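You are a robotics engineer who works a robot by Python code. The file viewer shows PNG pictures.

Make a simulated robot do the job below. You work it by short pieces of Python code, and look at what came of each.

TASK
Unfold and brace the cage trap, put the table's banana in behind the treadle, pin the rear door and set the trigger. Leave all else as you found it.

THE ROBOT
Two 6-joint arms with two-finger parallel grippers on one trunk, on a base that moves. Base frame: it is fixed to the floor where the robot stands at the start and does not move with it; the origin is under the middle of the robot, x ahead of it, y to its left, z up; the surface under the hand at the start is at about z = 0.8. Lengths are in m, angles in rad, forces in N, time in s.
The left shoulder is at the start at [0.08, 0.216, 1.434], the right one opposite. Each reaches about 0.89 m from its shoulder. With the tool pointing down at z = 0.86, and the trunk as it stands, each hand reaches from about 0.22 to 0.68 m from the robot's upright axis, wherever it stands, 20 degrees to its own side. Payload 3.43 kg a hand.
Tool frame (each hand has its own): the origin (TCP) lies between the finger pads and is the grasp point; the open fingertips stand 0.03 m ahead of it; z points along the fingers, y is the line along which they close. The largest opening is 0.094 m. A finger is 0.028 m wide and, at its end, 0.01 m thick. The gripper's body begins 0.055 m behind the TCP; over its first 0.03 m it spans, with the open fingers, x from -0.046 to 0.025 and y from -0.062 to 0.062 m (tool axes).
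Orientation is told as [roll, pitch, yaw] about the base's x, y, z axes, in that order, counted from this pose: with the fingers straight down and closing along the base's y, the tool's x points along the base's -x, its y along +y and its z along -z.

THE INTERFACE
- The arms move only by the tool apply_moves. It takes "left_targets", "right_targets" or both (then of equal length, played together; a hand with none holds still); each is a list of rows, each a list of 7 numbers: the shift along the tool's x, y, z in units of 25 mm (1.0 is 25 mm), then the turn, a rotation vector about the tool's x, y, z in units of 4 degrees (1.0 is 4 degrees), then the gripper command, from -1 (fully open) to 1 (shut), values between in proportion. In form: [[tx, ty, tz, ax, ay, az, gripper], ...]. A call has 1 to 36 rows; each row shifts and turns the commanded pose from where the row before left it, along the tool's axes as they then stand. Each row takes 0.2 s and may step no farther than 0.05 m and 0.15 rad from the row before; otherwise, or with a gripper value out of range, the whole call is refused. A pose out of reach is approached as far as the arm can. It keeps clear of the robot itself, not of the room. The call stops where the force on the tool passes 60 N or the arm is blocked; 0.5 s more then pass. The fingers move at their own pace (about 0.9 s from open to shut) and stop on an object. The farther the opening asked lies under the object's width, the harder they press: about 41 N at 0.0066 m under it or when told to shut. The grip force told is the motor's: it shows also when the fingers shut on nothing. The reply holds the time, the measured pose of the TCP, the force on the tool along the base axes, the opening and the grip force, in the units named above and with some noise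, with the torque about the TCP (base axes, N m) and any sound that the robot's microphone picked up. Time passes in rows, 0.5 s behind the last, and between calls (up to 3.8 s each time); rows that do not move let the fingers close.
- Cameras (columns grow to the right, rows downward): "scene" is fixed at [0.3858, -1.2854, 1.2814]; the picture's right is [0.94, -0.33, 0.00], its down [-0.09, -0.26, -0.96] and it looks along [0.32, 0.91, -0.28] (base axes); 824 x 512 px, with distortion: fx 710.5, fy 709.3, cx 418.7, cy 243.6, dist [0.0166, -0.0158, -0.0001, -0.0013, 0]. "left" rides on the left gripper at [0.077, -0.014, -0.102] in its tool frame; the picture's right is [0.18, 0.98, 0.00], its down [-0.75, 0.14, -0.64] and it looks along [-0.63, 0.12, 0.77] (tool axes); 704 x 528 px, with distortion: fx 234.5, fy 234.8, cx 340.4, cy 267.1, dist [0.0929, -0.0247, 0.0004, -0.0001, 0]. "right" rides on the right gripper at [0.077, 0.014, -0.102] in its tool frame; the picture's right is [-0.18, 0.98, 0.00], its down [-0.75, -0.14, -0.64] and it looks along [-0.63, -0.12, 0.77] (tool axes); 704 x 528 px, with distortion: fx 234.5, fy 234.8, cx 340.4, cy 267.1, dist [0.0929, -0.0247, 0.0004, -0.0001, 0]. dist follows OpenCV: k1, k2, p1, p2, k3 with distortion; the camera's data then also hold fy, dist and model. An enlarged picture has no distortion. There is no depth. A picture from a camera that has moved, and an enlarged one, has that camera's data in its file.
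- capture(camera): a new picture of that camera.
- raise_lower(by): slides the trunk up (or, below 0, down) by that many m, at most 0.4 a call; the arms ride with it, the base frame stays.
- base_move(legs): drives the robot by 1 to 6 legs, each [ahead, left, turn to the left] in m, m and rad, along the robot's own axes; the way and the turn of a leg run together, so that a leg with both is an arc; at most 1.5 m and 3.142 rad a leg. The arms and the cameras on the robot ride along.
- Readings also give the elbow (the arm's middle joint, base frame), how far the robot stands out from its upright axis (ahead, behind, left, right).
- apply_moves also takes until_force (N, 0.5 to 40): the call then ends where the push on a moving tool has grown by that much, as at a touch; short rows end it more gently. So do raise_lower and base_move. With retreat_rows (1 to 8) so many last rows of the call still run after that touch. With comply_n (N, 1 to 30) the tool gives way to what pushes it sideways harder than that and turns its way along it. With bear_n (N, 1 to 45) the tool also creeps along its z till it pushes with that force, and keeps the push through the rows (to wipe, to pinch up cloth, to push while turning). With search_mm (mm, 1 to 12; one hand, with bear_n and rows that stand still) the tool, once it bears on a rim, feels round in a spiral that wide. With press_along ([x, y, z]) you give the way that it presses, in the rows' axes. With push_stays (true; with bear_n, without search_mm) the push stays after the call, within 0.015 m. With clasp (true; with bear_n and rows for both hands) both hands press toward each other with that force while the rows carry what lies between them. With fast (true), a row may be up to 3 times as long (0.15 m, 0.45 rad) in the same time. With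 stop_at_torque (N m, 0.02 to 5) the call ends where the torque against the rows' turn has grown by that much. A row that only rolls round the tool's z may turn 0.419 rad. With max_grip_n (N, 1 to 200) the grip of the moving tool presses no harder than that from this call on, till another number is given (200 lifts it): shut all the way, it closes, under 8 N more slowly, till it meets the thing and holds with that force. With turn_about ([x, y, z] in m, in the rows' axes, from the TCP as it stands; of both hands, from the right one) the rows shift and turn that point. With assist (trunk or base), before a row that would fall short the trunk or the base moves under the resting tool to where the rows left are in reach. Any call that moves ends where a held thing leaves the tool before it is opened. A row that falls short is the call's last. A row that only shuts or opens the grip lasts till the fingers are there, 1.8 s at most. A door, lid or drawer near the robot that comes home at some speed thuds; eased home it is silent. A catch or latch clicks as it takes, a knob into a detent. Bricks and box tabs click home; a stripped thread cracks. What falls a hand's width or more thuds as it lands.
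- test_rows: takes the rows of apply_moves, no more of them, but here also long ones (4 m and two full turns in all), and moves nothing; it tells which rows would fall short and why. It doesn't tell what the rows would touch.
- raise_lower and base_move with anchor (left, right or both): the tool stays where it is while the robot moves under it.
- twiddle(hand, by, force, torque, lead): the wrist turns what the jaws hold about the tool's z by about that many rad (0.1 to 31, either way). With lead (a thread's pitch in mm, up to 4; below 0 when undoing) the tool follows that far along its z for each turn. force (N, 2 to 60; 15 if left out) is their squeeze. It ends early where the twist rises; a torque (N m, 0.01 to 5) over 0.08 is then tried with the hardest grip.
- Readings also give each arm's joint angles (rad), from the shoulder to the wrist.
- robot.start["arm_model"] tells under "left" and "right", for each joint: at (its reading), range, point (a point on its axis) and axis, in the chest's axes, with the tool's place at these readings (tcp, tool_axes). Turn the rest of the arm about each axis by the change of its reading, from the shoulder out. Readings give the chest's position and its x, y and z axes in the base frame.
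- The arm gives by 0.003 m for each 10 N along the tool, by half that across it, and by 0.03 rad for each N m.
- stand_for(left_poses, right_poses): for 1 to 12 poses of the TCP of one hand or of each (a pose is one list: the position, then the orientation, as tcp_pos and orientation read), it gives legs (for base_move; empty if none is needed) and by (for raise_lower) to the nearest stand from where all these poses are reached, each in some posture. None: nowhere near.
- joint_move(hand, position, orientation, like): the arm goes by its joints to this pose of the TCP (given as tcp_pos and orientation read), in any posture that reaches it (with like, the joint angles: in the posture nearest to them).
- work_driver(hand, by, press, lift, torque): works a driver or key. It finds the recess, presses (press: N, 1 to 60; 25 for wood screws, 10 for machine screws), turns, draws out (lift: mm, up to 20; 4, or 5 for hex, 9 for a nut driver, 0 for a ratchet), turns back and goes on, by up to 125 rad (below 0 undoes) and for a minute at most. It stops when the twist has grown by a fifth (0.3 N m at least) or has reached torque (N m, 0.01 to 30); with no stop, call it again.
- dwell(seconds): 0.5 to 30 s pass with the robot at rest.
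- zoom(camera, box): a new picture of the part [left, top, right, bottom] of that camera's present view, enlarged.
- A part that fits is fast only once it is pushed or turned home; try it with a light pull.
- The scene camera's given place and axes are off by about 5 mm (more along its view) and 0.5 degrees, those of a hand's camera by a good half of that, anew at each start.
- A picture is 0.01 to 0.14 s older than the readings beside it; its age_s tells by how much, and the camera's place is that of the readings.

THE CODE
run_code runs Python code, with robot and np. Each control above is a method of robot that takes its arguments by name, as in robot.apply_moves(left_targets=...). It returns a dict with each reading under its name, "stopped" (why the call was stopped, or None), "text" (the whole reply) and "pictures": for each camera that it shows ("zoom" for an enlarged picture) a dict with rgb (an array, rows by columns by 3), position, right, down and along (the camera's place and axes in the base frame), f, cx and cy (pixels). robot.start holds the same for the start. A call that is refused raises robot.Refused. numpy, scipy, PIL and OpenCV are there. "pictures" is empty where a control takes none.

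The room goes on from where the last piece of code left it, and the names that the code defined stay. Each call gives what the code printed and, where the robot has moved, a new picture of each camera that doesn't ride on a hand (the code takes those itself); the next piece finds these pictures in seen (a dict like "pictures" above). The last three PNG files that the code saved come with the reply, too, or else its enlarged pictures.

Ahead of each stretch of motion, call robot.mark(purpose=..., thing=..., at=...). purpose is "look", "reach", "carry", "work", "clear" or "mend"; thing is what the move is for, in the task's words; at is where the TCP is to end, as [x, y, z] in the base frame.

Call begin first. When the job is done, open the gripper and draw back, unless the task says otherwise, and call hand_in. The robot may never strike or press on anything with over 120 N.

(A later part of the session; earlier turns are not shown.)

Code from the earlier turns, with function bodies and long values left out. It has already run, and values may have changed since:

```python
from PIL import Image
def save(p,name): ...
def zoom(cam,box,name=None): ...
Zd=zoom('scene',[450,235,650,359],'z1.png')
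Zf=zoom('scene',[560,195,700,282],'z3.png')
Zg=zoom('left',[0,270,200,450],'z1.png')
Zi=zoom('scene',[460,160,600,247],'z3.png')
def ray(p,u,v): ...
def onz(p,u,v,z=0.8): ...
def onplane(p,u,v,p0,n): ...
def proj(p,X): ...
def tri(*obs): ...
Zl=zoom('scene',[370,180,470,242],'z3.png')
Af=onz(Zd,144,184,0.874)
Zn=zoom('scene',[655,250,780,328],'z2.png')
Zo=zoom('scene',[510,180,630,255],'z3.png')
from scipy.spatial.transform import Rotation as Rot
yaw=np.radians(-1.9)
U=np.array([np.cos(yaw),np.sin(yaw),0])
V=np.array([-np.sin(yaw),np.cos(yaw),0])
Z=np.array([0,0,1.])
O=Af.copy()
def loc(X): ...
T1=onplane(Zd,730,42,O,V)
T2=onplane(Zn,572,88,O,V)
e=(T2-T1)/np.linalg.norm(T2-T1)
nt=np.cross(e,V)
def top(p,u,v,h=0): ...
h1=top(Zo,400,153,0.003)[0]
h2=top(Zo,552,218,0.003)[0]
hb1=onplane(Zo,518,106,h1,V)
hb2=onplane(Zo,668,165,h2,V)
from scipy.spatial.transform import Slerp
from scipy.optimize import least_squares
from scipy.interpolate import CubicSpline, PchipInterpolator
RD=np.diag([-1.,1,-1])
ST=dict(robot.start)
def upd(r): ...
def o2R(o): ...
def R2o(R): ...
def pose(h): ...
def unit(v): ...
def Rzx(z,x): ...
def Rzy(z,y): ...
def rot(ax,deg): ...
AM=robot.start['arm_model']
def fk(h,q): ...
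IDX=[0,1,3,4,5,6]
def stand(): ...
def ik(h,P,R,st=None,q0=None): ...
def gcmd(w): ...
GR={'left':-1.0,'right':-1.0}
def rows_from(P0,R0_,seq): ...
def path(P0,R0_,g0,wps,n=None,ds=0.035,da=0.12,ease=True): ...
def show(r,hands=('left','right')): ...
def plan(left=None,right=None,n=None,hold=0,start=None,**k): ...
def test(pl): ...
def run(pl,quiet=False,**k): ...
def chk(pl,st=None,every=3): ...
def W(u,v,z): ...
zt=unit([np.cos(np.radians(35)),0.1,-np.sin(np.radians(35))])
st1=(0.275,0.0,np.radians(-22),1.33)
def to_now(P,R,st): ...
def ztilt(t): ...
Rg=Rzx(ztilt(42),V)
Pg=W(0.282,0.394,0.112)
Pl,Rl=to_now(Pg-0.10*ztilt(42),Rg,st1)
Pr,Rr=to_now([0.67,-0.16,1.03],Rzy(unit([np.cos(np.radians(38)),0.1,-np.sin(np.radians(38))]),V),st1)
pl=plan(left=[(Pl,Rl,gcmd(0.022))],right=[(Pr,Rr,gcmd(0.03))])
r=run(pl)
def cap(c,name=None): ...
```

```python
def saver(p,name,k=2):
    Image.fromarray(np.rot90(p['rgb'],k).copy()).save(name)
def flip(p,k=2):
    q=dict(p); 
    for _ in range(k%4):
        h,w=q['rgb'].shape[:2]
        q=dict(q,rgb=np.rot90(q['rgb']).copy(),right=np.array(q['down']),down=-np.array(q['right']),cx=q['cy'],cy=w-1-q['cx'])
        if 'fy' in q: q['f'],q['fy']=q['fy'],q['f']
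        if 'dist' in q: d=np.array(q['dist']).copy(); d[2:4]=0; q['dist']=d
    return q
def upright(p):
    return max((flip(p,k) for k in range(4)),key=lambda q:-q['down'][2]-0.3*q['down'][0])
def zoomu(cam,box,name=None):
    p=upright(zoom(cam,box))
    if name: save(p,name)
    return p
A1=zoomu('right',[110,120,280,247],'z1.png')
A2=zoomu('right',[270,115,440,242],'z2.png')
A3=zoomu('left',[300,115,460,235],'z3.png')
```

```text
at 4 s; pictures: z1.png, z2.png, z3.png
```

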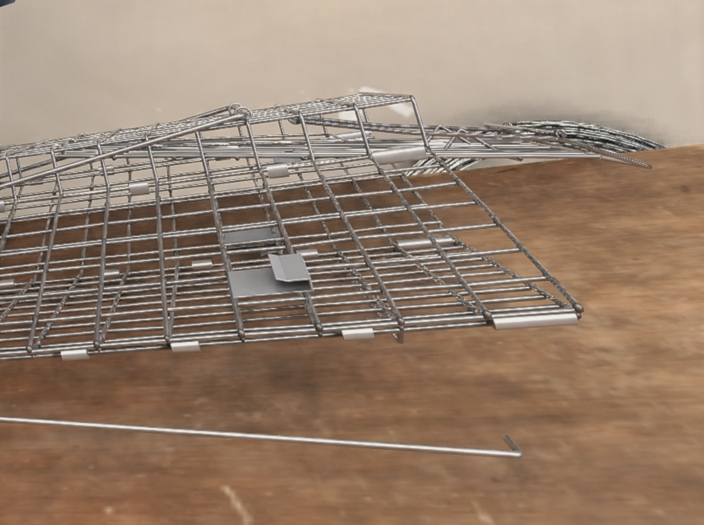

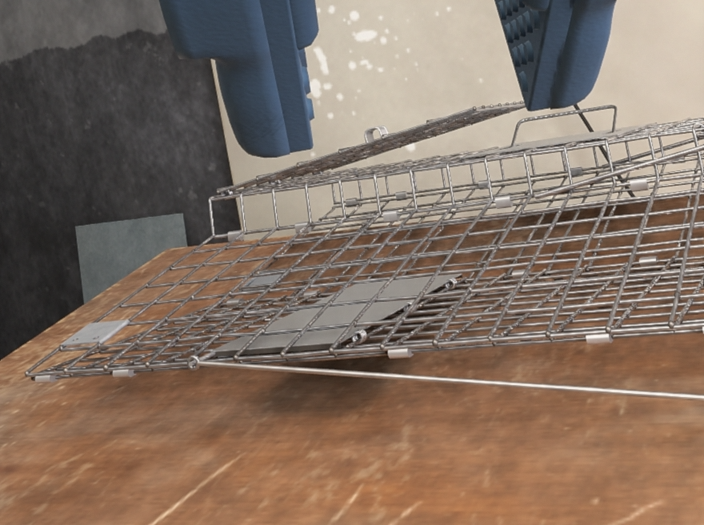

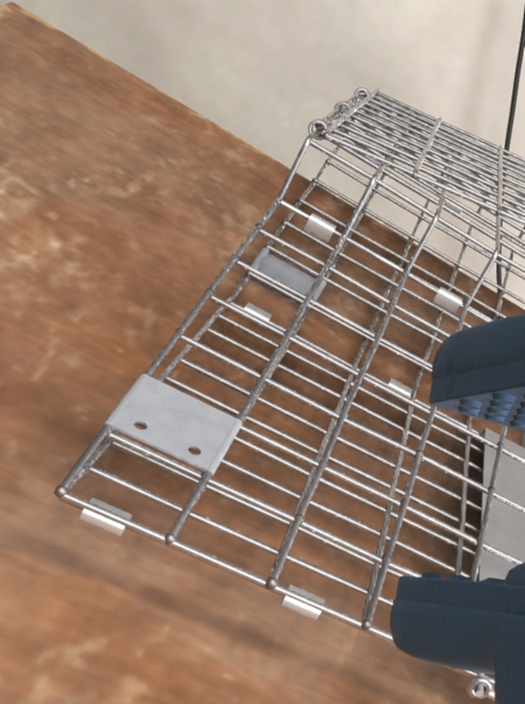

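```python
def leg_to(x,y,hd,frm=None):
    s=frm or stand(); th=hd-s[2]; d=np.array([x-s[0],y-s[1],0])
    a=rot(Z,-np.degrees(s[2]+th/2))@d/np.sinc(th/2/np.pi)
    return [float(a[0]),float(a[1]),float(th)]
lg=leg_to(*st1[:3]); print(lg)
r=upd(robot.base_move(legs=[lg])); show(r); print(stand())
L2=cap('left','l.png'); R2=cap('right','r.png')
```

```text
[0.27057085084055066, 0.05588553000021255, -0.3809724354387525]
t 6.9 stopped: None
  left [1.1112, 0.1593, 1.0914] [0.731, -0.001, -1.608] F [0.2, 0.2, 0.7] T [0.02, -0.05, 0.04] open 0.0225 0.1 q [0.379, 0.602, 0.0, 1.361, 0.021, -1.232, -1.595]
  right [0.6691, -0.1658, 1.1352] [0.13, -0.909, -0.047] F [-0.3, 0.1, 0.2] T [-0.03, 0.0, -0.01] open 0.0302 0.1 q [-0.571, -0.14, 0.0, 2.464, -0.051, -1.41, 0.147]
(0.2795, 0.0034, -0.391, 1.4351)
at 7 s; pictures: scene, l.png, r.png
```

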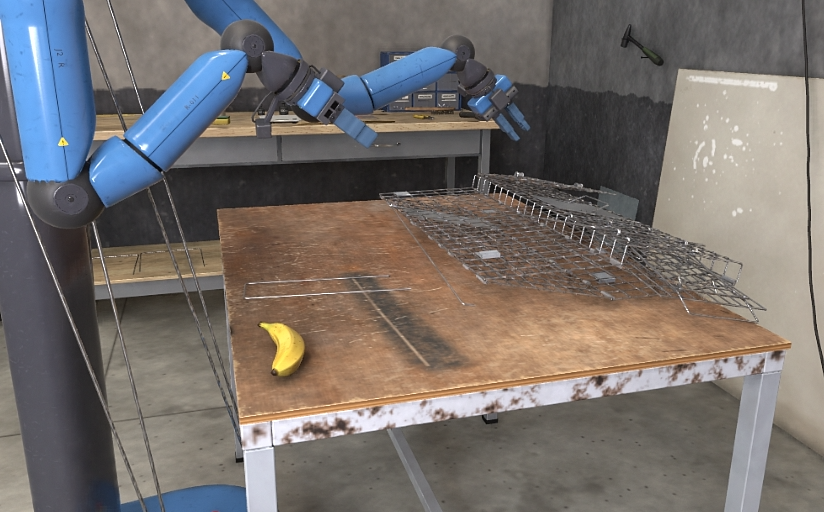

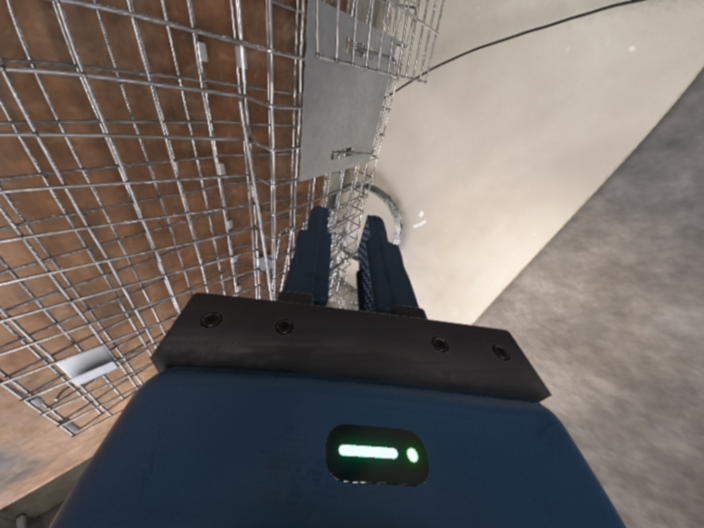

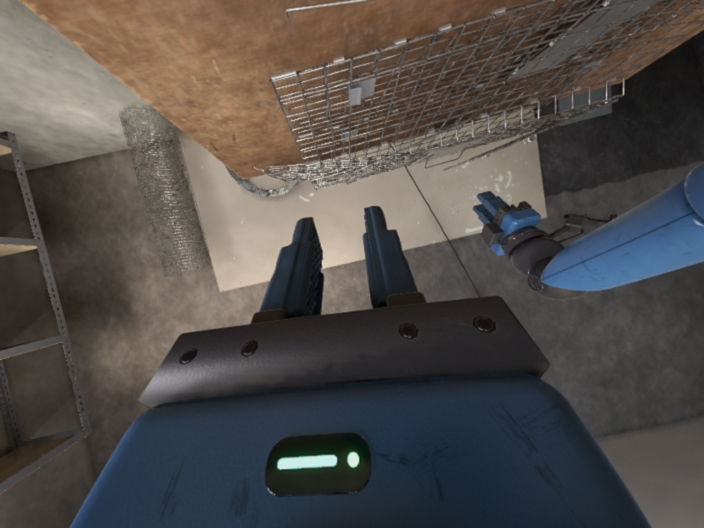

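```python
B1=zoom('scene',[130,280,330,460],'z1.png')
B2=zoomu('left',[180,0,440,195],'z2.png')
B3=zoomu('right',[230,0,490,195],'z3.png')
B4=zoomu('right',[444,0,704,195])
```

```text
at 7 s; pictures: z1.png, z2.png, z3.png
```

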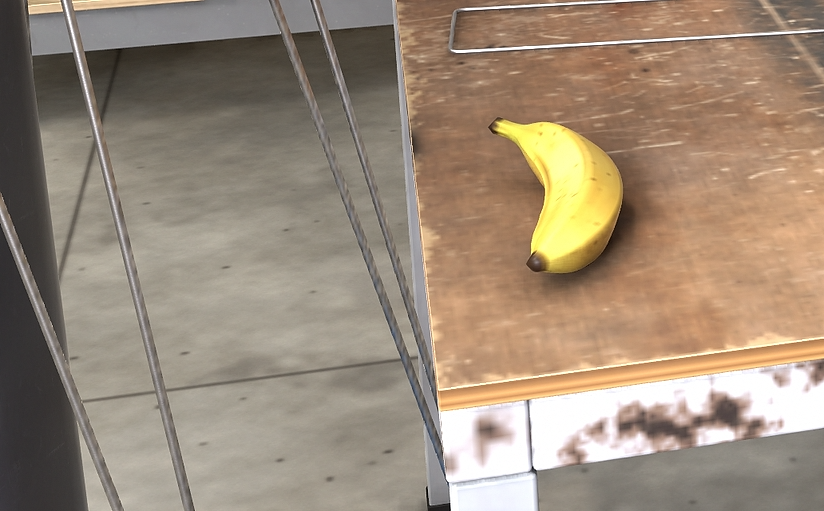

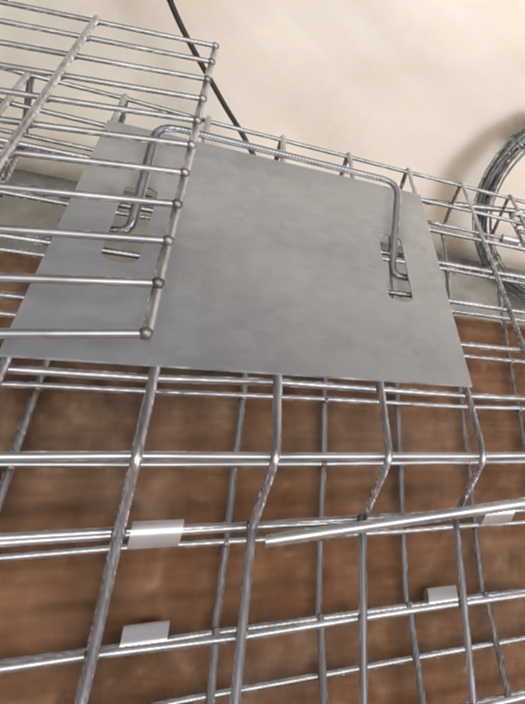

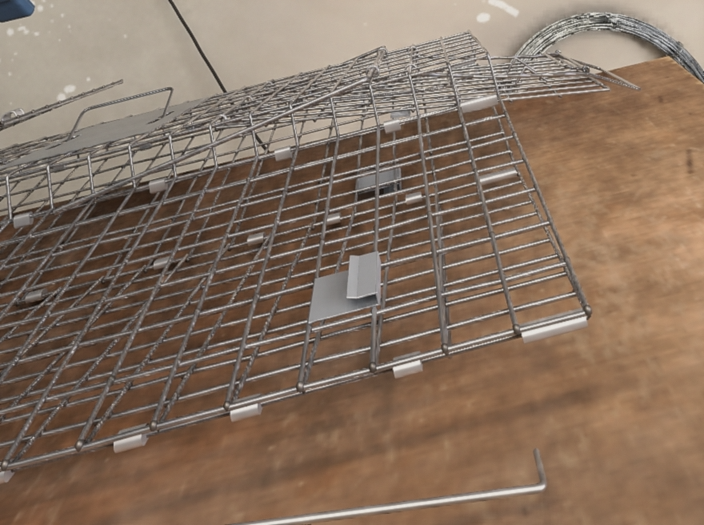

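```python
r=upd(robot.raise_lower(by=-0.105)); show(r); print(stand())
L3=cap('left','l.png')
C1=zoomu('left',[220,60,480,255],'z1.png')
C2=zoomu('right',[380,90,620,270],'z2.png')
```

```text
t 8.7 stopped: None
  left [1.1131, 0.1583, 0.9876] [0.731, -0.001, -1.608] F [0.3, 0.5, -1.1] T [-0.03, -0.01, 0.0] open 0.0225 0.0 q [0.379, 0.602, 0.0, 1.361, 0.021, -1.232, -1.597]
  right [0.6688, -0.1659, 1.0312] [0.13, -0.909, -0.048] F [0.0, 0.4, -0.2] T [0.0, 0.01, 0.01] open 0.0302 0.0 q [-0.571, -0.138, 0.0, 2.464, -0.051, -1.412, 0.148]
(0.2796, 0.0034, -0.391, 1.3294)
at 9 s; pictures: scene, l.png, z1.png, z2.png
```

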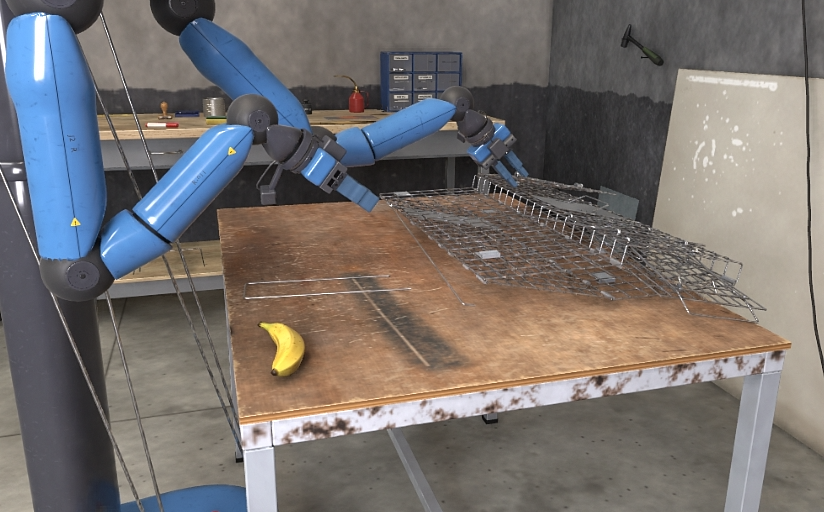

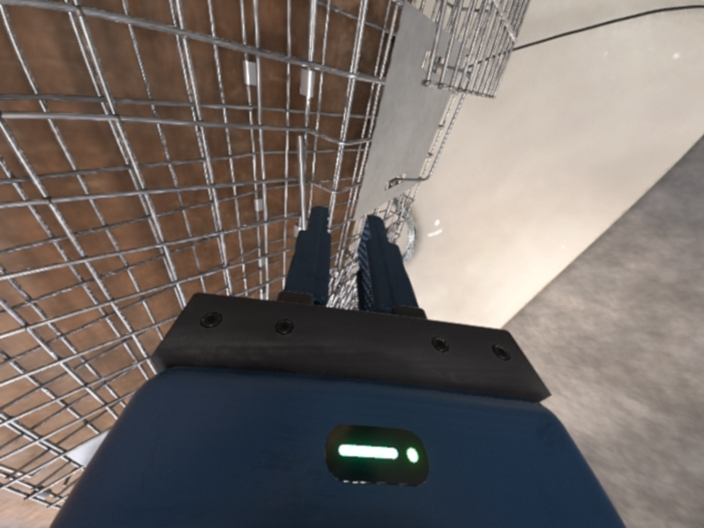

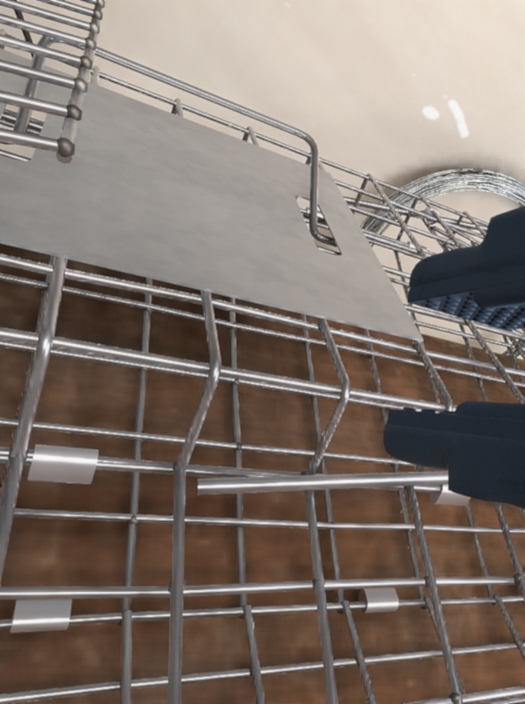

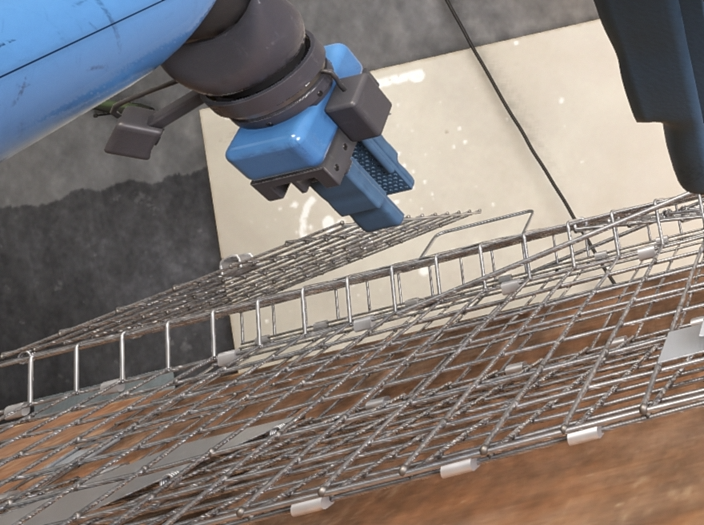

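```python
pts={'w11':((137,459),(44,345)),'w10':((274,459),(214,373)),'w9':((387,459),(345,393)),'legtip':((266,544),(198,487)),'plate':((471,386),(421,340)),'doorcorner':((146,333),(65,147)),'B10':((252,525),(181,467)),'hb':((395,181),(312,137)),'t10':((277,381),(207,298))}
TP={}
for n,(a,b) in pts.items():
    X,e_=tri((B2,*a),(C1,*b)); TP[n]=X; print(n,X,loc(X),e_)
P,R=pose('left')
print(proj(C1,[P+R@np.array([0.014,s*0.01125,0.03]) for s in(-1,1)]),proj(C1,[P+R@np.array([-0.014,s*0.01125,0.03]) for s in(-1,1)]))
print('w10 with right',tri((C1,214,373),(C2,392,270)),tri((C1,44,345),(C2,348,280)),tri((C1,198,487),(C2,396,305)))
print('Af',tri((A1,579,308),(B3,588,312),(Zd,144,184),(Zg,29,166)))
print('Ar',tri((A2,28,375),(A3,62,491),(Zl,80,118)))
print('Tr',tri((A2,211,199),(A3,308,138),(Zi,91,88)))
print('Tf',tri((A1,413,98),(B3,488,56),(Zd,730,42)))
```

```text
w11 [1.181  0.2273 0.9062] [0.2828 0.4579 0.1062] [0.0003 0.0003]
w10 [1.1794 0.1888 0.907 ] [0.2824 0.4194 0.107 ] [0. 0.]
w9 [1.1767 0.151  0.9095] [0.281  0.3815 0.1095] [0.0001 0.0001]
legtip [1.1617 0.1846 0.8761] [0.2649 0.4146 0.0761] [0.0003 0.0003]
plate [1.2175 0.1087 0.9038] [0.3232 0.3405 0.1038] [0.0001 0.0001]
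doorcorner [1.1957 0.2321 0.9539] [0.2974 0.4632 0.1539] [0.0002 0.0002]
B10 [1.1707 0.1886 0.8734] [0.2738 0.4189 0.0734] [0. 0.]
hb [1.3629 0.1308 0.8992] [0.4678 0.3675 0.0992] [0.0001 0.0001]
t10 [1.2164 0.1877 0.9025] [0.3195 0.4195 0.1025] [0.0001 0.0001]
[[386.9298 414.9637]
 [404.3014 313.8933]] [[491.8212 431.6503]
 [505.5672 341.41  ]]
w10 with right (array([1.1746, 0.1914, 0.9095]), array([0.0021, 0.0021])) (array([1.1761, 0.2291, 0.9094]), array([0.0018, 0.0018])) (array([1.1576, 0.1867, 0.8824]), array([0.0002, 0.0002]))
Af (array([ 0.8857, -0.2168,  0.8732]), array([0.0017, 0.0021, 0.001 , 0.0019]))
Ar (array([0.9152, 0.5441, 0.8661]), array([0.0039, 0.0021, 0.0026]))
Tr (array([1.1957, 0.5353, 0.9051]), array([0.004 , 0.0022, 0.0026]))
Tf (array([ 1.1666, -0.2279,  0.9123]), array([0.0025, 0.0012, 0.0014]))
at 9 s; pictures: none, as the robot has not moved
```

```python
yaw=np.radians(-2.2); U=np.array([np.cos(yaw),np.sin(yaw),0]); V=np.array([-np.sin(yaw),np.cos(yaw),0]); O=np.array([0.8857,-0.2175,0.8])
Pw=np.array([1.1768,0.1705,0.908]); zt=ztilt(41); Rg=Rzx(zt,V)
pl=plan(left=[(Pw-0.042*zt,Rg,gcmd(0.019))],ds=0.02); test(pl)
r=run(pl)
C3=zoomu('left',[260,130,430,257],'z1.png')
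C4=zoomu('right',[450,150,570,240],'z2.png')
C5=zoom('scene',[480,140,620,227],'z3.png')
```

```text
every row is in reach
t 10.0 stopped: None
  left [1.1473, 0.1704, 0.9384] [0.72, -0.002, -1.611] F [-0.4, 0.0, 0.5] T [-0.03, -0.01, -0.01] open 0.0193 0.1 q [0.401, 0.698, 0.0, 1.042, 0.038, -1.021, -1.628]
  > left joints allow a turn about the tool's z of: [1.396, -4.538]
at 10 s; pictures: scene, z1.png, z2.png, z3.png
```

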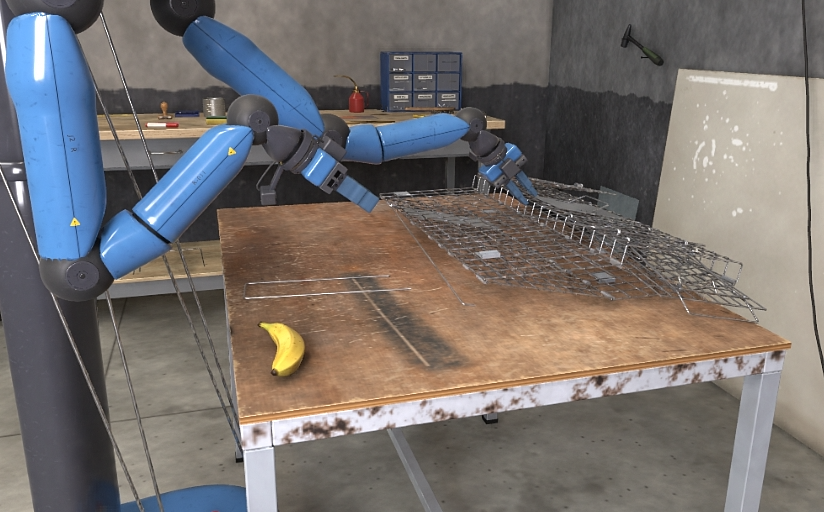

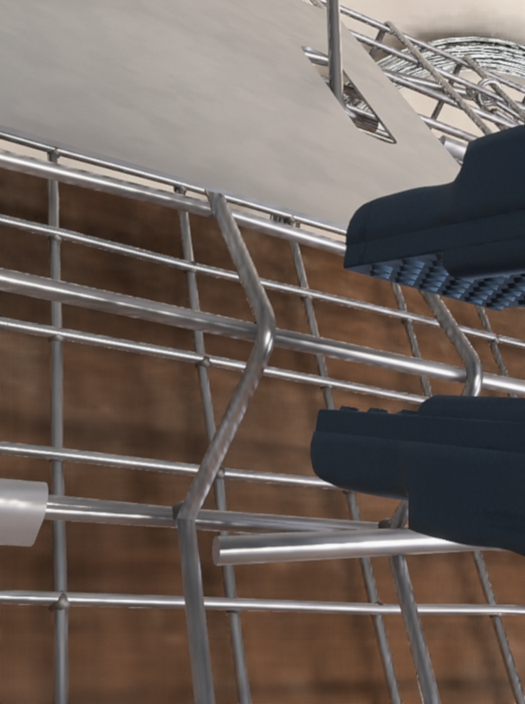

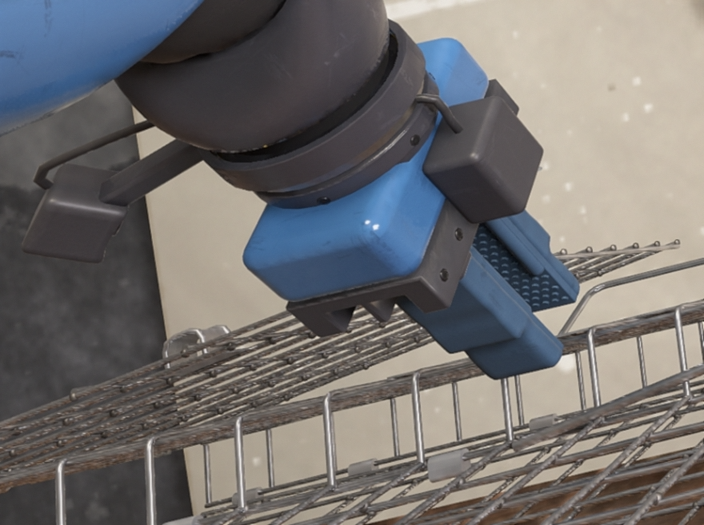

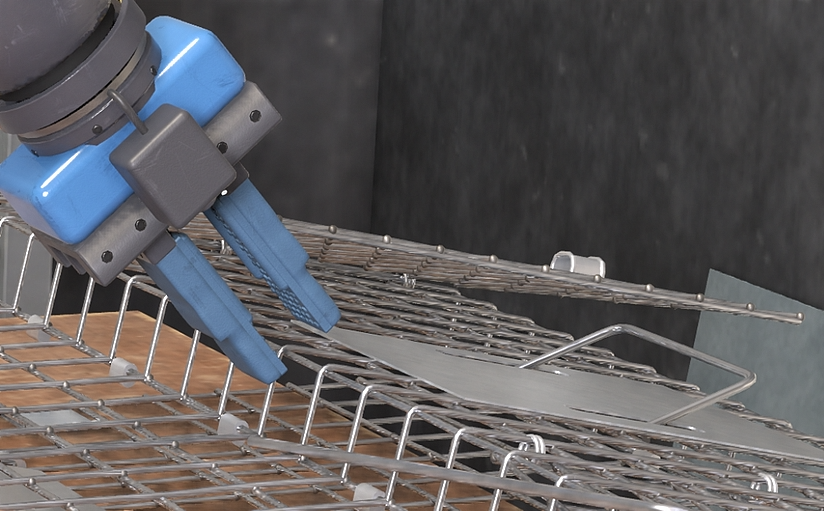

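```python
P,R=pose('left')
for n,ob in {'w10':[(B2,274,459),(C1,214,373),(C3,266,335)],'w9':[(B2,387,459),(C1,345,393),(C3,474,379)]}.items():
    X,e_=tri(*ob); print(n,X,R.T@(X-P),e_)
for uv in [(345,268),(319,410)]:
    print(R.T@(onplane(C3,*uv,P+0.03*R[:,2],R[:,2])-P))
print(proj(C4,[P+R@np.array([s*0.014,-0.0145,0.03]) for s in(-1,1)]))
print(tri((C3,266,335),(C4,503,354))[0],tri((C3,474,379),(C4,590,331))[0])
print([R.T@(onplane(C4,*uv,Pw,R[:,1])-P) for uv in [(503,354),(590,331)]],[R.T@(onplane(C4,*uv,P-0.0195*R[:,1],R[:,1])-P) for uv in [(467,355),(520,342)]])
```

```text
w10 [1.1772 0.1892 0.9096] [0.02   0.003  0.0408] [0.0006 0.0005 0.0008]
w9 [1.1752 0.1514 0.9109] [-0.0178  0.0034  0.0396] [0.0007 0.0003 0.0009]
[0.0136 0.0137 0.03  ]
[ 0.0138 -0.0075  0.03  ]
[[571.3622 357.1367]
 [505.3254 372.8278]]
[1.1727 0.1913 0.9121] [1.1715 0.1539 0.9127]
[array([0.0244, 0.0021, 0.0388]), array([-0.0144,  0.0021,  0.0372])] [array([ 0.0155, -0.0195,  0.0061]), array([-0.0064, -0.0195,  0.0058])]
at 10 s; pictures: none, as the robot has not moved
```

```python
P,R=pose('left')
Pt=P+R@np.array([0.0012,0,0.029])
pl=plan(left=[(Pt,Rg)],n=4)
r=run(pl,until_force=6)
def grip(h,g,**k):
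    r=upd(robot.apply_moves(**{h+'_targets':[[0,0,0,0,0,0,g]]},**k)); GR[h]=g; show(r,(h,)); return r
if not r['stopped']:
    r=grip('left',1.0)
C3b=zoomu('left',[260,130,430,257],'z1.png')
C5=zoom('scene',[480,140,620,227],'z3.png')
```

```text
t 11.5 stopped: None
  left [1.1686, 0.1714, 0.9163] [0.711, 0.005, -1.612] F [0.2, 0.5, 0.1] T [0.03, -0.02, 0.0] open 0.0193 0.1 q [0.401, 0.787, 0.0, 0.813, 0.038, -0.888, -1.635]
  > left joints allow a turn about the tool's z of: [1.396, -4.538]
t 12.3 stopped: None
  left [1.1689, 0.1714, 0.9161] [0.711, 0.0, -1.605] F [0.2, 0.3, 0.6] T [-0.14, -0.05, 0.15] open 0.0026 40.7 q [0.401, 0.789, 0.0, 0.808, 0.038, -0.885, -1.628]
  > left_mean force: [0.22, -0.11, -0.08]
  > right_mean force: [0.08, 0.03, 0.2]
  > left joints allow a turn about the tool's z of: [1.396, -4.538]
at 12 s; pictures: scene, z1.png, z3.png
```

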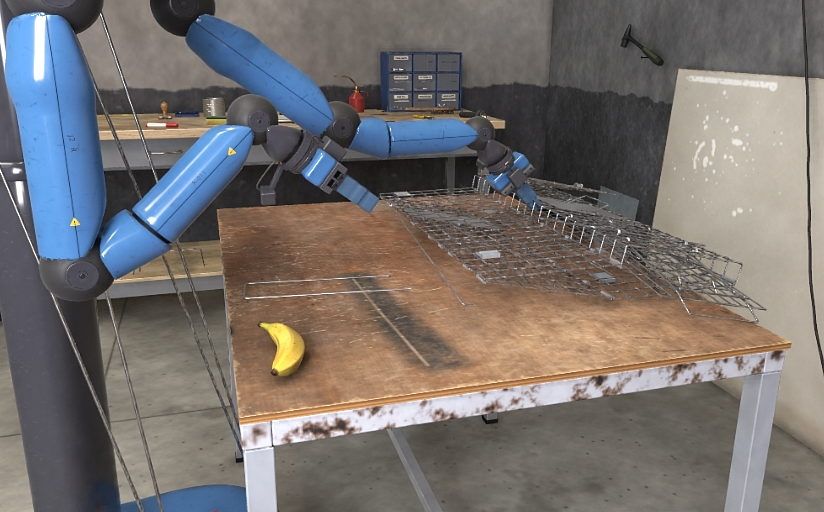

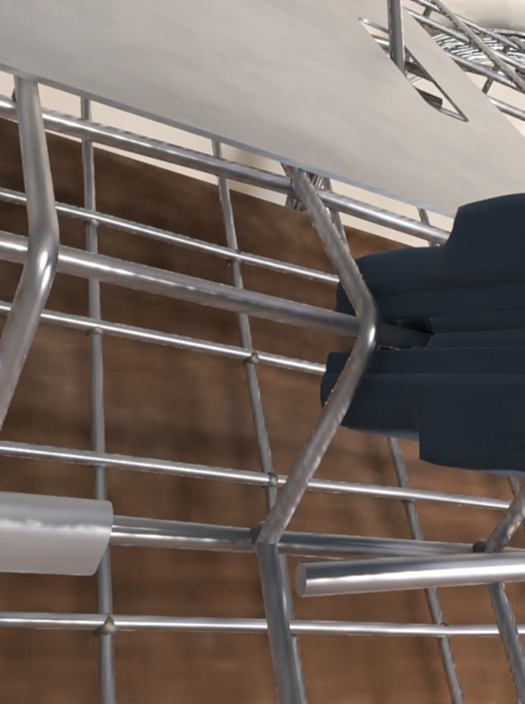

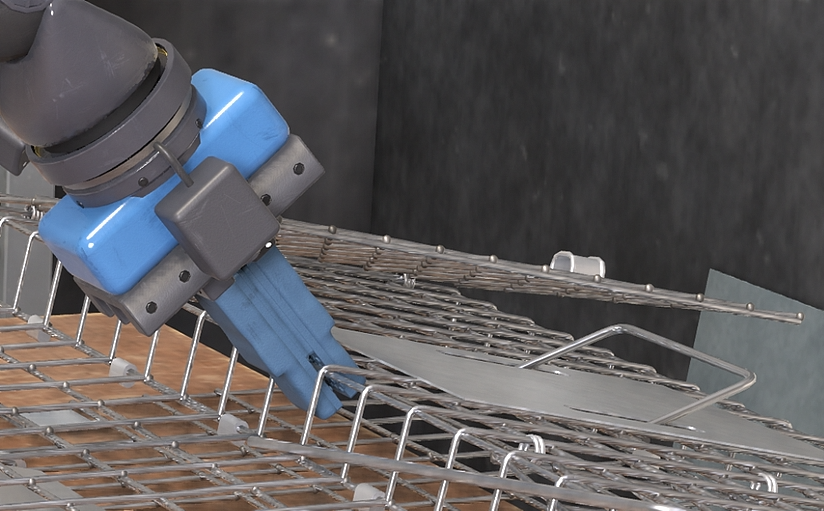

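```python
Wd,Hh,Lp=0.267,0.2745,0.038
def T1f(ph,th):
    ph,th=np.radians([ph,th]); return (-Wd*np.cos(ph)+Hh*np.cos(th)+Lp*np.sin(ph))*U+(Wd*np.sin(ph)+Hh*np.sin(th)+Lp*np.cos(ph))*Z
P0,R0g=pose('left'); wire0=P0+0.011*R0g[:,2]
def hand_at(ph,th,tilt):
    w=wire0+T1f(ph,th)-T1f(13.5,0); return (w-0.011*ztilt(tilt),Rzx(ztilt(tilt),V))
print(hand_at(0,90,54)[0])
robot.mark(purpose='work',thing='cage trap (unfold)',at=[float(x) for x in hand_at(0,90,54)[0]])
pl=plan(left=[hand_at(21,3,39),hand_at(19,14,39),hand_at(13,27,42)],ds=0.016); test(pl)
print([w[0] for w in pl['left'][0]][::3])
r=run(pl); CMD={'left':pl['left'][0][-1][:2]}
D1=zoom('scene',[360,90,780,350],'z1.png'); D2=upright(cap('right')); save(D2,'r.png')
```

```text
[0.8766 0.1827 1.1275]
every row is in reach
[array([1.1745, 0.1712, 0.9259]), array([1.1839, 0.1709, 0.9616]), array([1.1722, 0.1713, 1.0053]), array([1.1475, 0.1723, 1.0323])]
t 14.1 stopped: stopped in row 7 (left hand): the held thing left the tool; the commanded pose is now the measured one
  left [1.1722, 0.1726, 1.0036] [0.682, 0.002, -1.61] F [-0.2, 0.5, -0.6] T [0.0, -0.01, -0.02] open 0.0 28.6 q [0.401, 0.84, 0.0, 1.002, 0.03, -1.161, -1.621]
  > left joints allow a turn about the tool's z of: [1.396, -4.538]
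  > stopped in row 7 (left hand): the held thing left the tool; the commanded pose is now the measured one
at 14 s; pictures: scene, z1.png, r.png
```

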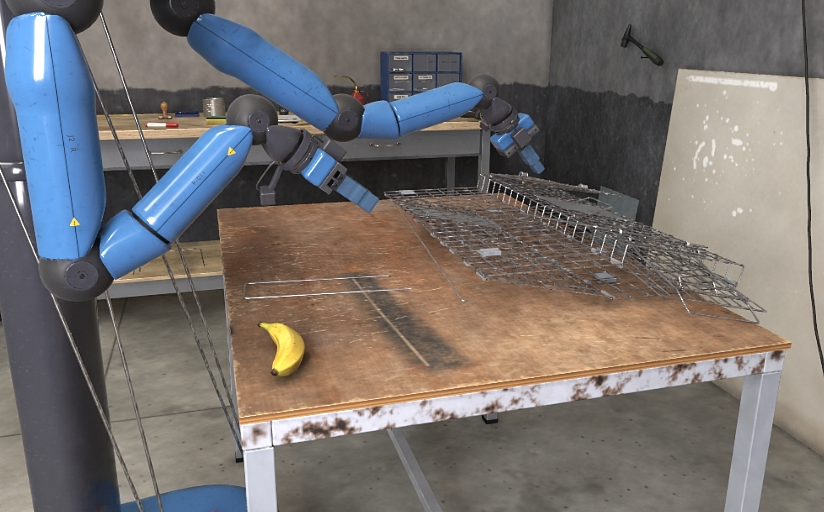

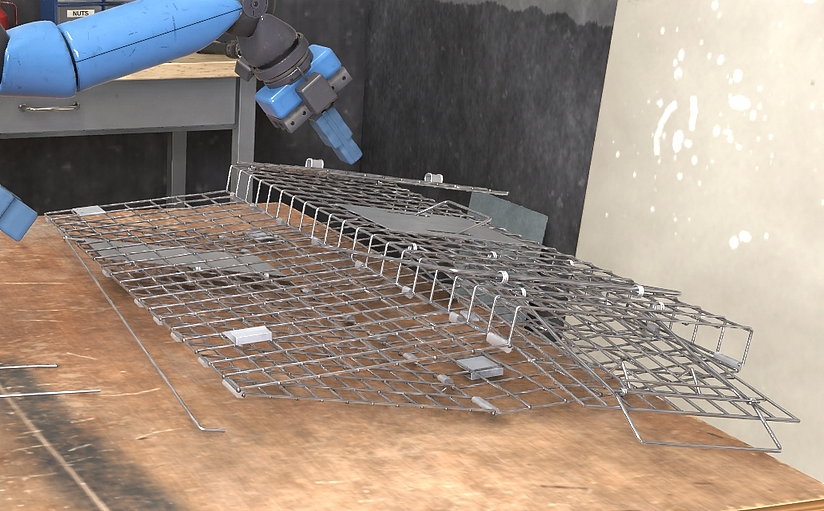

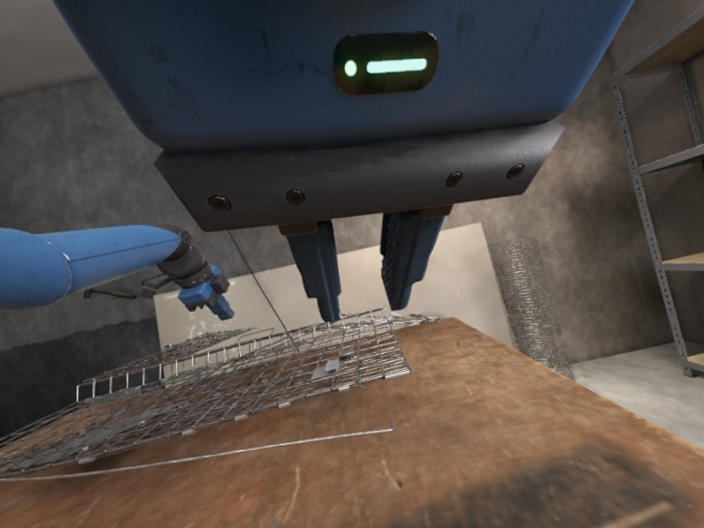

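```python
E0=zoomu('left',[130,40,390,235],'z1.png')
zt=ztilt(66); Pw=np.array([1.184,0.132,0.909])
robot.mark(purpose='mend',thing='cage trap (grip the roof edge anew)',at=[float(x) for x in Pw-0.008*zt])
pl=plan(left=[(np.array([1.135,0.145,0.972]),Rzx(ztilt(56),V),gcmd(0.012)),(Pw-0.058*zt,Rzx(zt,V),gcmd(0.016))],ds=0.02); test(pl)
r=run(pl)
E1=zoomu('left',[220,60,480,255],'z2.png')
E2=zoom('scene',[470,140,640,246],'z3.png')
```

```text
every row is in reach
t 17.4 stopped: None
  left [1.1301, 0.1337, 0.933] [1.155, 0.0, -1.607] F [0.7, -0.5, -0.1] T [-0.03, 0.02, 0.02] open 0.0162 0.0 q [0.332, 0.452, 0.0, 1.223, -0.044, -0.522, -1.527]
  > left joints allow a turn about the tool's z of: [1.396, -4.538]
at 17 s; pictures: scene, z1.png, z2.png, z3.png
```

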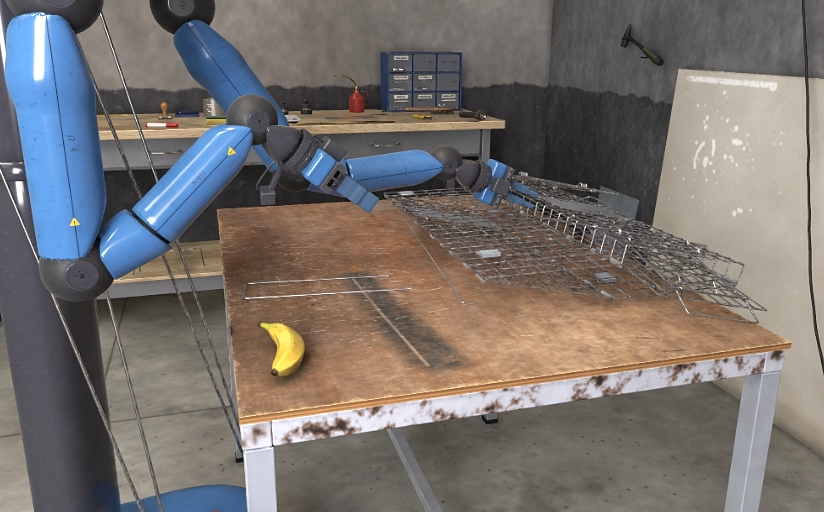

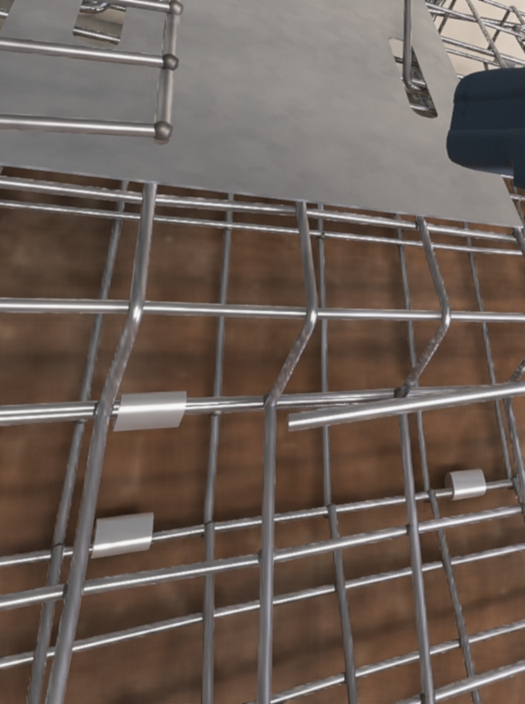

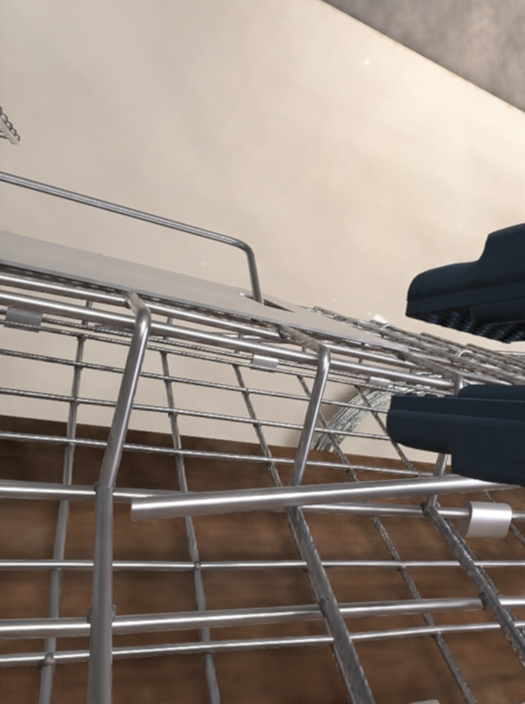

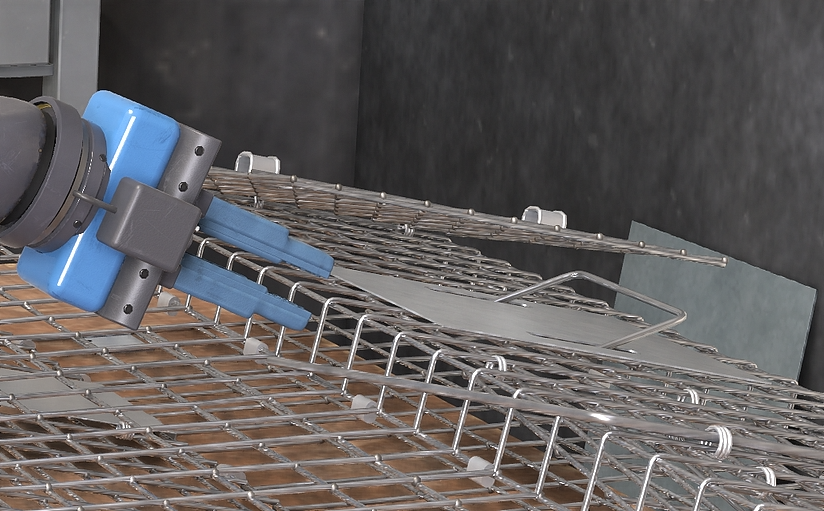

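```python
P,R=pose('left'); TP={}
for n,ob in {'w10':[(E0,310,313),(E1,142,318)],'w9':[(E0,446,317),(E1,325,355)],'leg':[(E0,289,422),(E1,132,509)],'B10':[(E0,269,402),(E1,105,490)]}.items():
    X,e_=tri(*ob); TP[n]=X; print(n,X,R.T@(X-P),e_)
zw=TP['w9'][2]
a=onz(E0,5,305,zw); b=onz(E0,520,319,zw); print('yaw',np.degrees(np.arctan2(-(a-b)[0],(a-b)[1])))
print('w8',R.T@(onplane(E1,459,381,TP['w9'],U)-P))
print('leg at w8',R.T@(onplane(E1,450,486,TP['leg'],U)-P))
Af2=onz(D1,242,386,0.8732); Ar2=onz(D1,46,214,0.874); print(Af2,Ar2,np.degrees(np.arctan2(-(Ar2-Af2)[0],(Ar2-Af2)[1])))
print(R.T@(onplane(E2,138,329,P-0.02*R[:,0],R[:,0])-P),R.T@(onplane(E2,222,141,P-0.02*R[:,0],R[:,0])-P),R.T@(onplane(E2,310,313,P-0.014*R[:,0],R[:,0])-P),R.T@(onplane(E2,328,278,P-0.014*R[:,0],R[:,0])-P))
```

```text
w10 [1.1837 0.191  0.9117] [0.0592 0.0013 0.0557] [0.0001 0.0001]
w9 [1.1813 0.153  0.9122] [0.0212 0.0014 0.0546] [0. 0.]
leg [1.1694 0.1857 0.8755] [ 0.0534 -0.0375  0.0574] [0.0003 0.0003]
B10 [1.1754 0.1904 0.8759] [ 0.0583 -0.0347  0.0626] [0. 0.]
yaw -2.959479078276501
w8 [-0.0167  0.0019  0.0543]
leg at w8 [-0.0181 -0.0268  0.0526]
[ 0.867  -0.2502  0.8732] [0.9003 0.4494 0.874 ] -2.7228942320199465
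[-0.02   -0.0448 -0.0469] [-0.02    0.0499 -0.046 ] [-0.014  -0.0081  0.0364] [-0.014   0.0104  0.0376]
at 17 s; pictures: none, as the robot has not moved
```

```python
yaw=np.radians(-3.0); U=np.array([np.cos(yaw),np.sin(yaw),0]); V=np.array([-np.sin(yaw),np.cos(yaw),0])
Pt=P+R@np.array([0.0022,-0.0012,0.0485]); Rg=Rzx(ztilt(67),V)
r=run(plan(left=[(Pt,Rg)],n=5),until_force=6)
if not r['stopped']:
    r=grip('left',1.0)
    F0=zoomu('left',[260,130,430,257],'z1.png')
    P0,R0g=pose('left'); dw=0.006; wire0=P0+dw*R0g[:,2]
    def hand_at(ph,th,tilt):
        w=wire0+T1f(ph,th)-T1f(13.5,0); return (w-dw*ztilt(tilt),Rzx(ztilt(tilt),V))
    robot.mark(purpose='work',thing='cage trap (unfold)',at=[float(x) for x in hand_at(0,90,85)[0]])
    pl=plan(left=[hand_at(19,0.8,68)],n=5,hold=3)
    r=run(pl); CMD={'left':pl['left'][0][-1][:2]}; print(CMD['left'][0])
F1=zoomu('left',[260,130,430,257],'z2.png')
F2=zoom('scene',[360,90,780,350],'z3.png')
```

```text
t 19.7 stopped: None
  left [1.1751, 0.134, 0.9126] [1.162, -0.001, -1.626] F [-0.2, -0.1, 0.0] T [0.01, -0.01, 0.01] open 0.0162 0.0 q [0.344, 0.621, 0.0, 0.869, 0.019, -0.33, -1.592]
  > left joints allow a turn about the tool's z of: [1.396, -4.538]
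t 20.2 stopped: None
  left [1.1737, 0.1344, 0.9112] [1.161, -0.006, -1.623] F [-1.2, -0.7, 0.6] T [-0.3, 0.01, -0.17] open 0.0026 40.5 q [0.342, 0.618, 0.0, 0.874, 0.016, -0.332, -1.581]
  > left_mean force: [-0.2, -0.32, -0.05]
  > right_mean force: [0.13, 0.02, 0.05]
  > left joints allow a turn about the tool's z of: [1.396, -4.538]
t 21.9 stopped: None
  left [1.1834, 0.1323, 0.9295] [1.172, -0.005, -1.622] F [-3.8, -2.6, -14.7] T [-0.38, 0.15, -0.2] open 0.0025 40.5 q [0.342, 0.635, 0.0, 0.897, 0.01, -0.358, -1.576]
  > left_mean force: [-4.33, -2.24, -15.06]
  > right_mean force: [-0.3, -0.02, 0.41]
  > left joints allow a turn about the tool's z of: [1.396, -4.538]
[1.1843 0.1338 0.9385]
at 22 s; pictures: scene, z1.png, z2.png, z3.png
```

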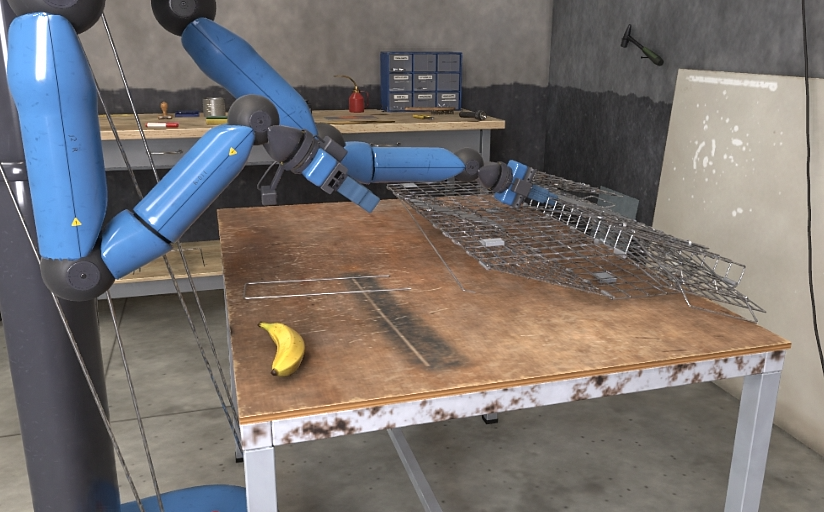

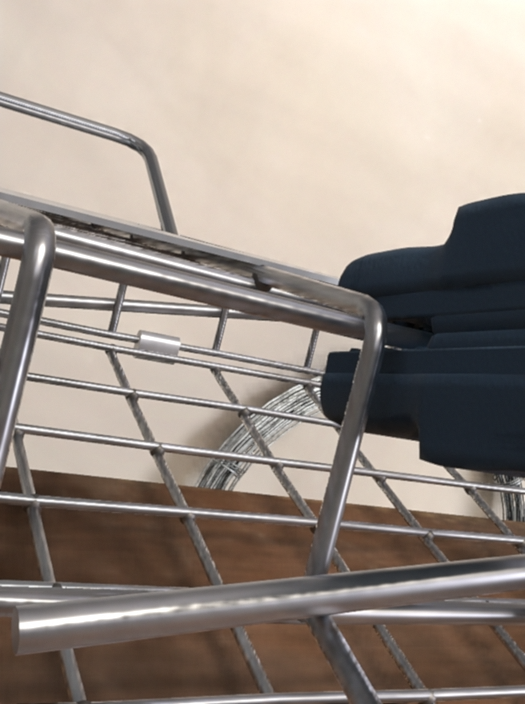

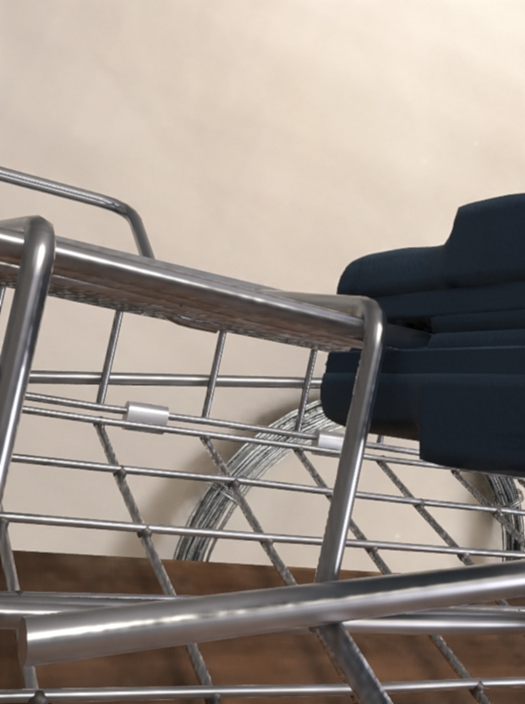

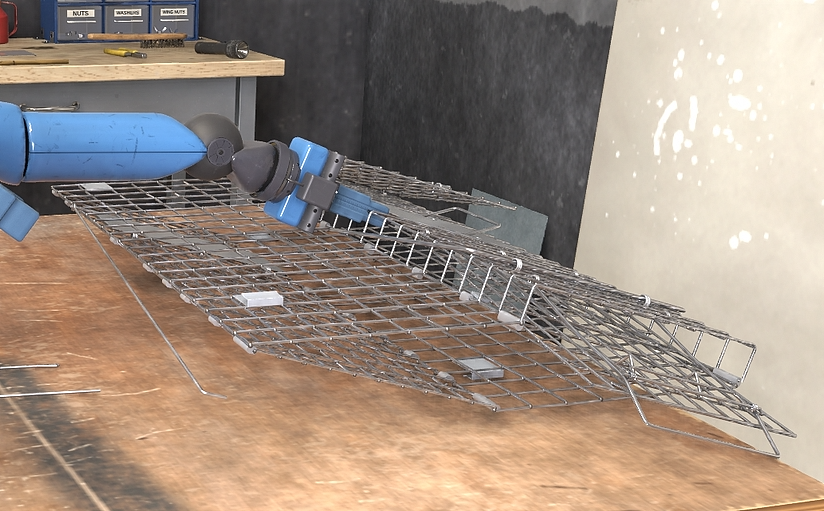

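```python
def hand_s(ph,th,t,s=0.009):
    p,R=hand_at(ph,th,t); return (p+s*Z,R)
pl=plan(left=[hand_s(26,3,70),hand_s(25,13,77),hand_s(19,25,83)],ds=0.012,start=CMD); test(pl); chk(pl,every=5)
r=run(pl); CMD={'left':pl['left'][0][-1][:2]}; print(CMD['left'][0])
F1=zoomu('left',[260,130,430,257],'z2.png')
F2=zoom('scene',[360,90,780,350],'z3.png')
```

```text
every row is in reach
left 0 [1.1888 0.1336 0.9459] q [ 0.34  0.64  0.    0.92  0.   -0.37 -1.57] err 0.0000 el [0.682 0.16  1.061] wr [0.999 0.144 1.022]
left 5 [1.2003 0.133  0.993 ] q [ 0.34  0.66  0.    1.    0.   -0.42 -1.57] err 0.0000 el [0.687 0.16  1.066] wr [1.007 0.143 1.059]
left 10 [1.1809 0.134  1.0428] q [ 0.34  0.57  0.    1.23  0.   -0.41 -1.57] err 0.0000 el [0.662 0.161 1.044] wr [0.98  0.145 1.08 ]
left 13 [1.1582 0.1352 1.0581] q [ 0.34  0.5   0.    1.36  0.   -0.41 -1.57] err 0.0000 el [0.641 0.162 1.028] wr [0.955 0.146 1.083]
t 25.1 stopped: None
  left [1.1606, 0.1346, 1.0578] [1.443, 0.002, -1.625] F [2.5, -2.9, -17.7] T [-0.3, 0.21, 0.27] open 0.0025 40.4 q [0.342, 0.506, 0.0, 1.353, 0.016, -0.414, -1.59]
  > left joints allow a turn about the tool's z of: [1.396, -4.538]
[1.1582 0.1352 1.0581]
at 25 s; pictures: scene, z2.png, z3.png
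```

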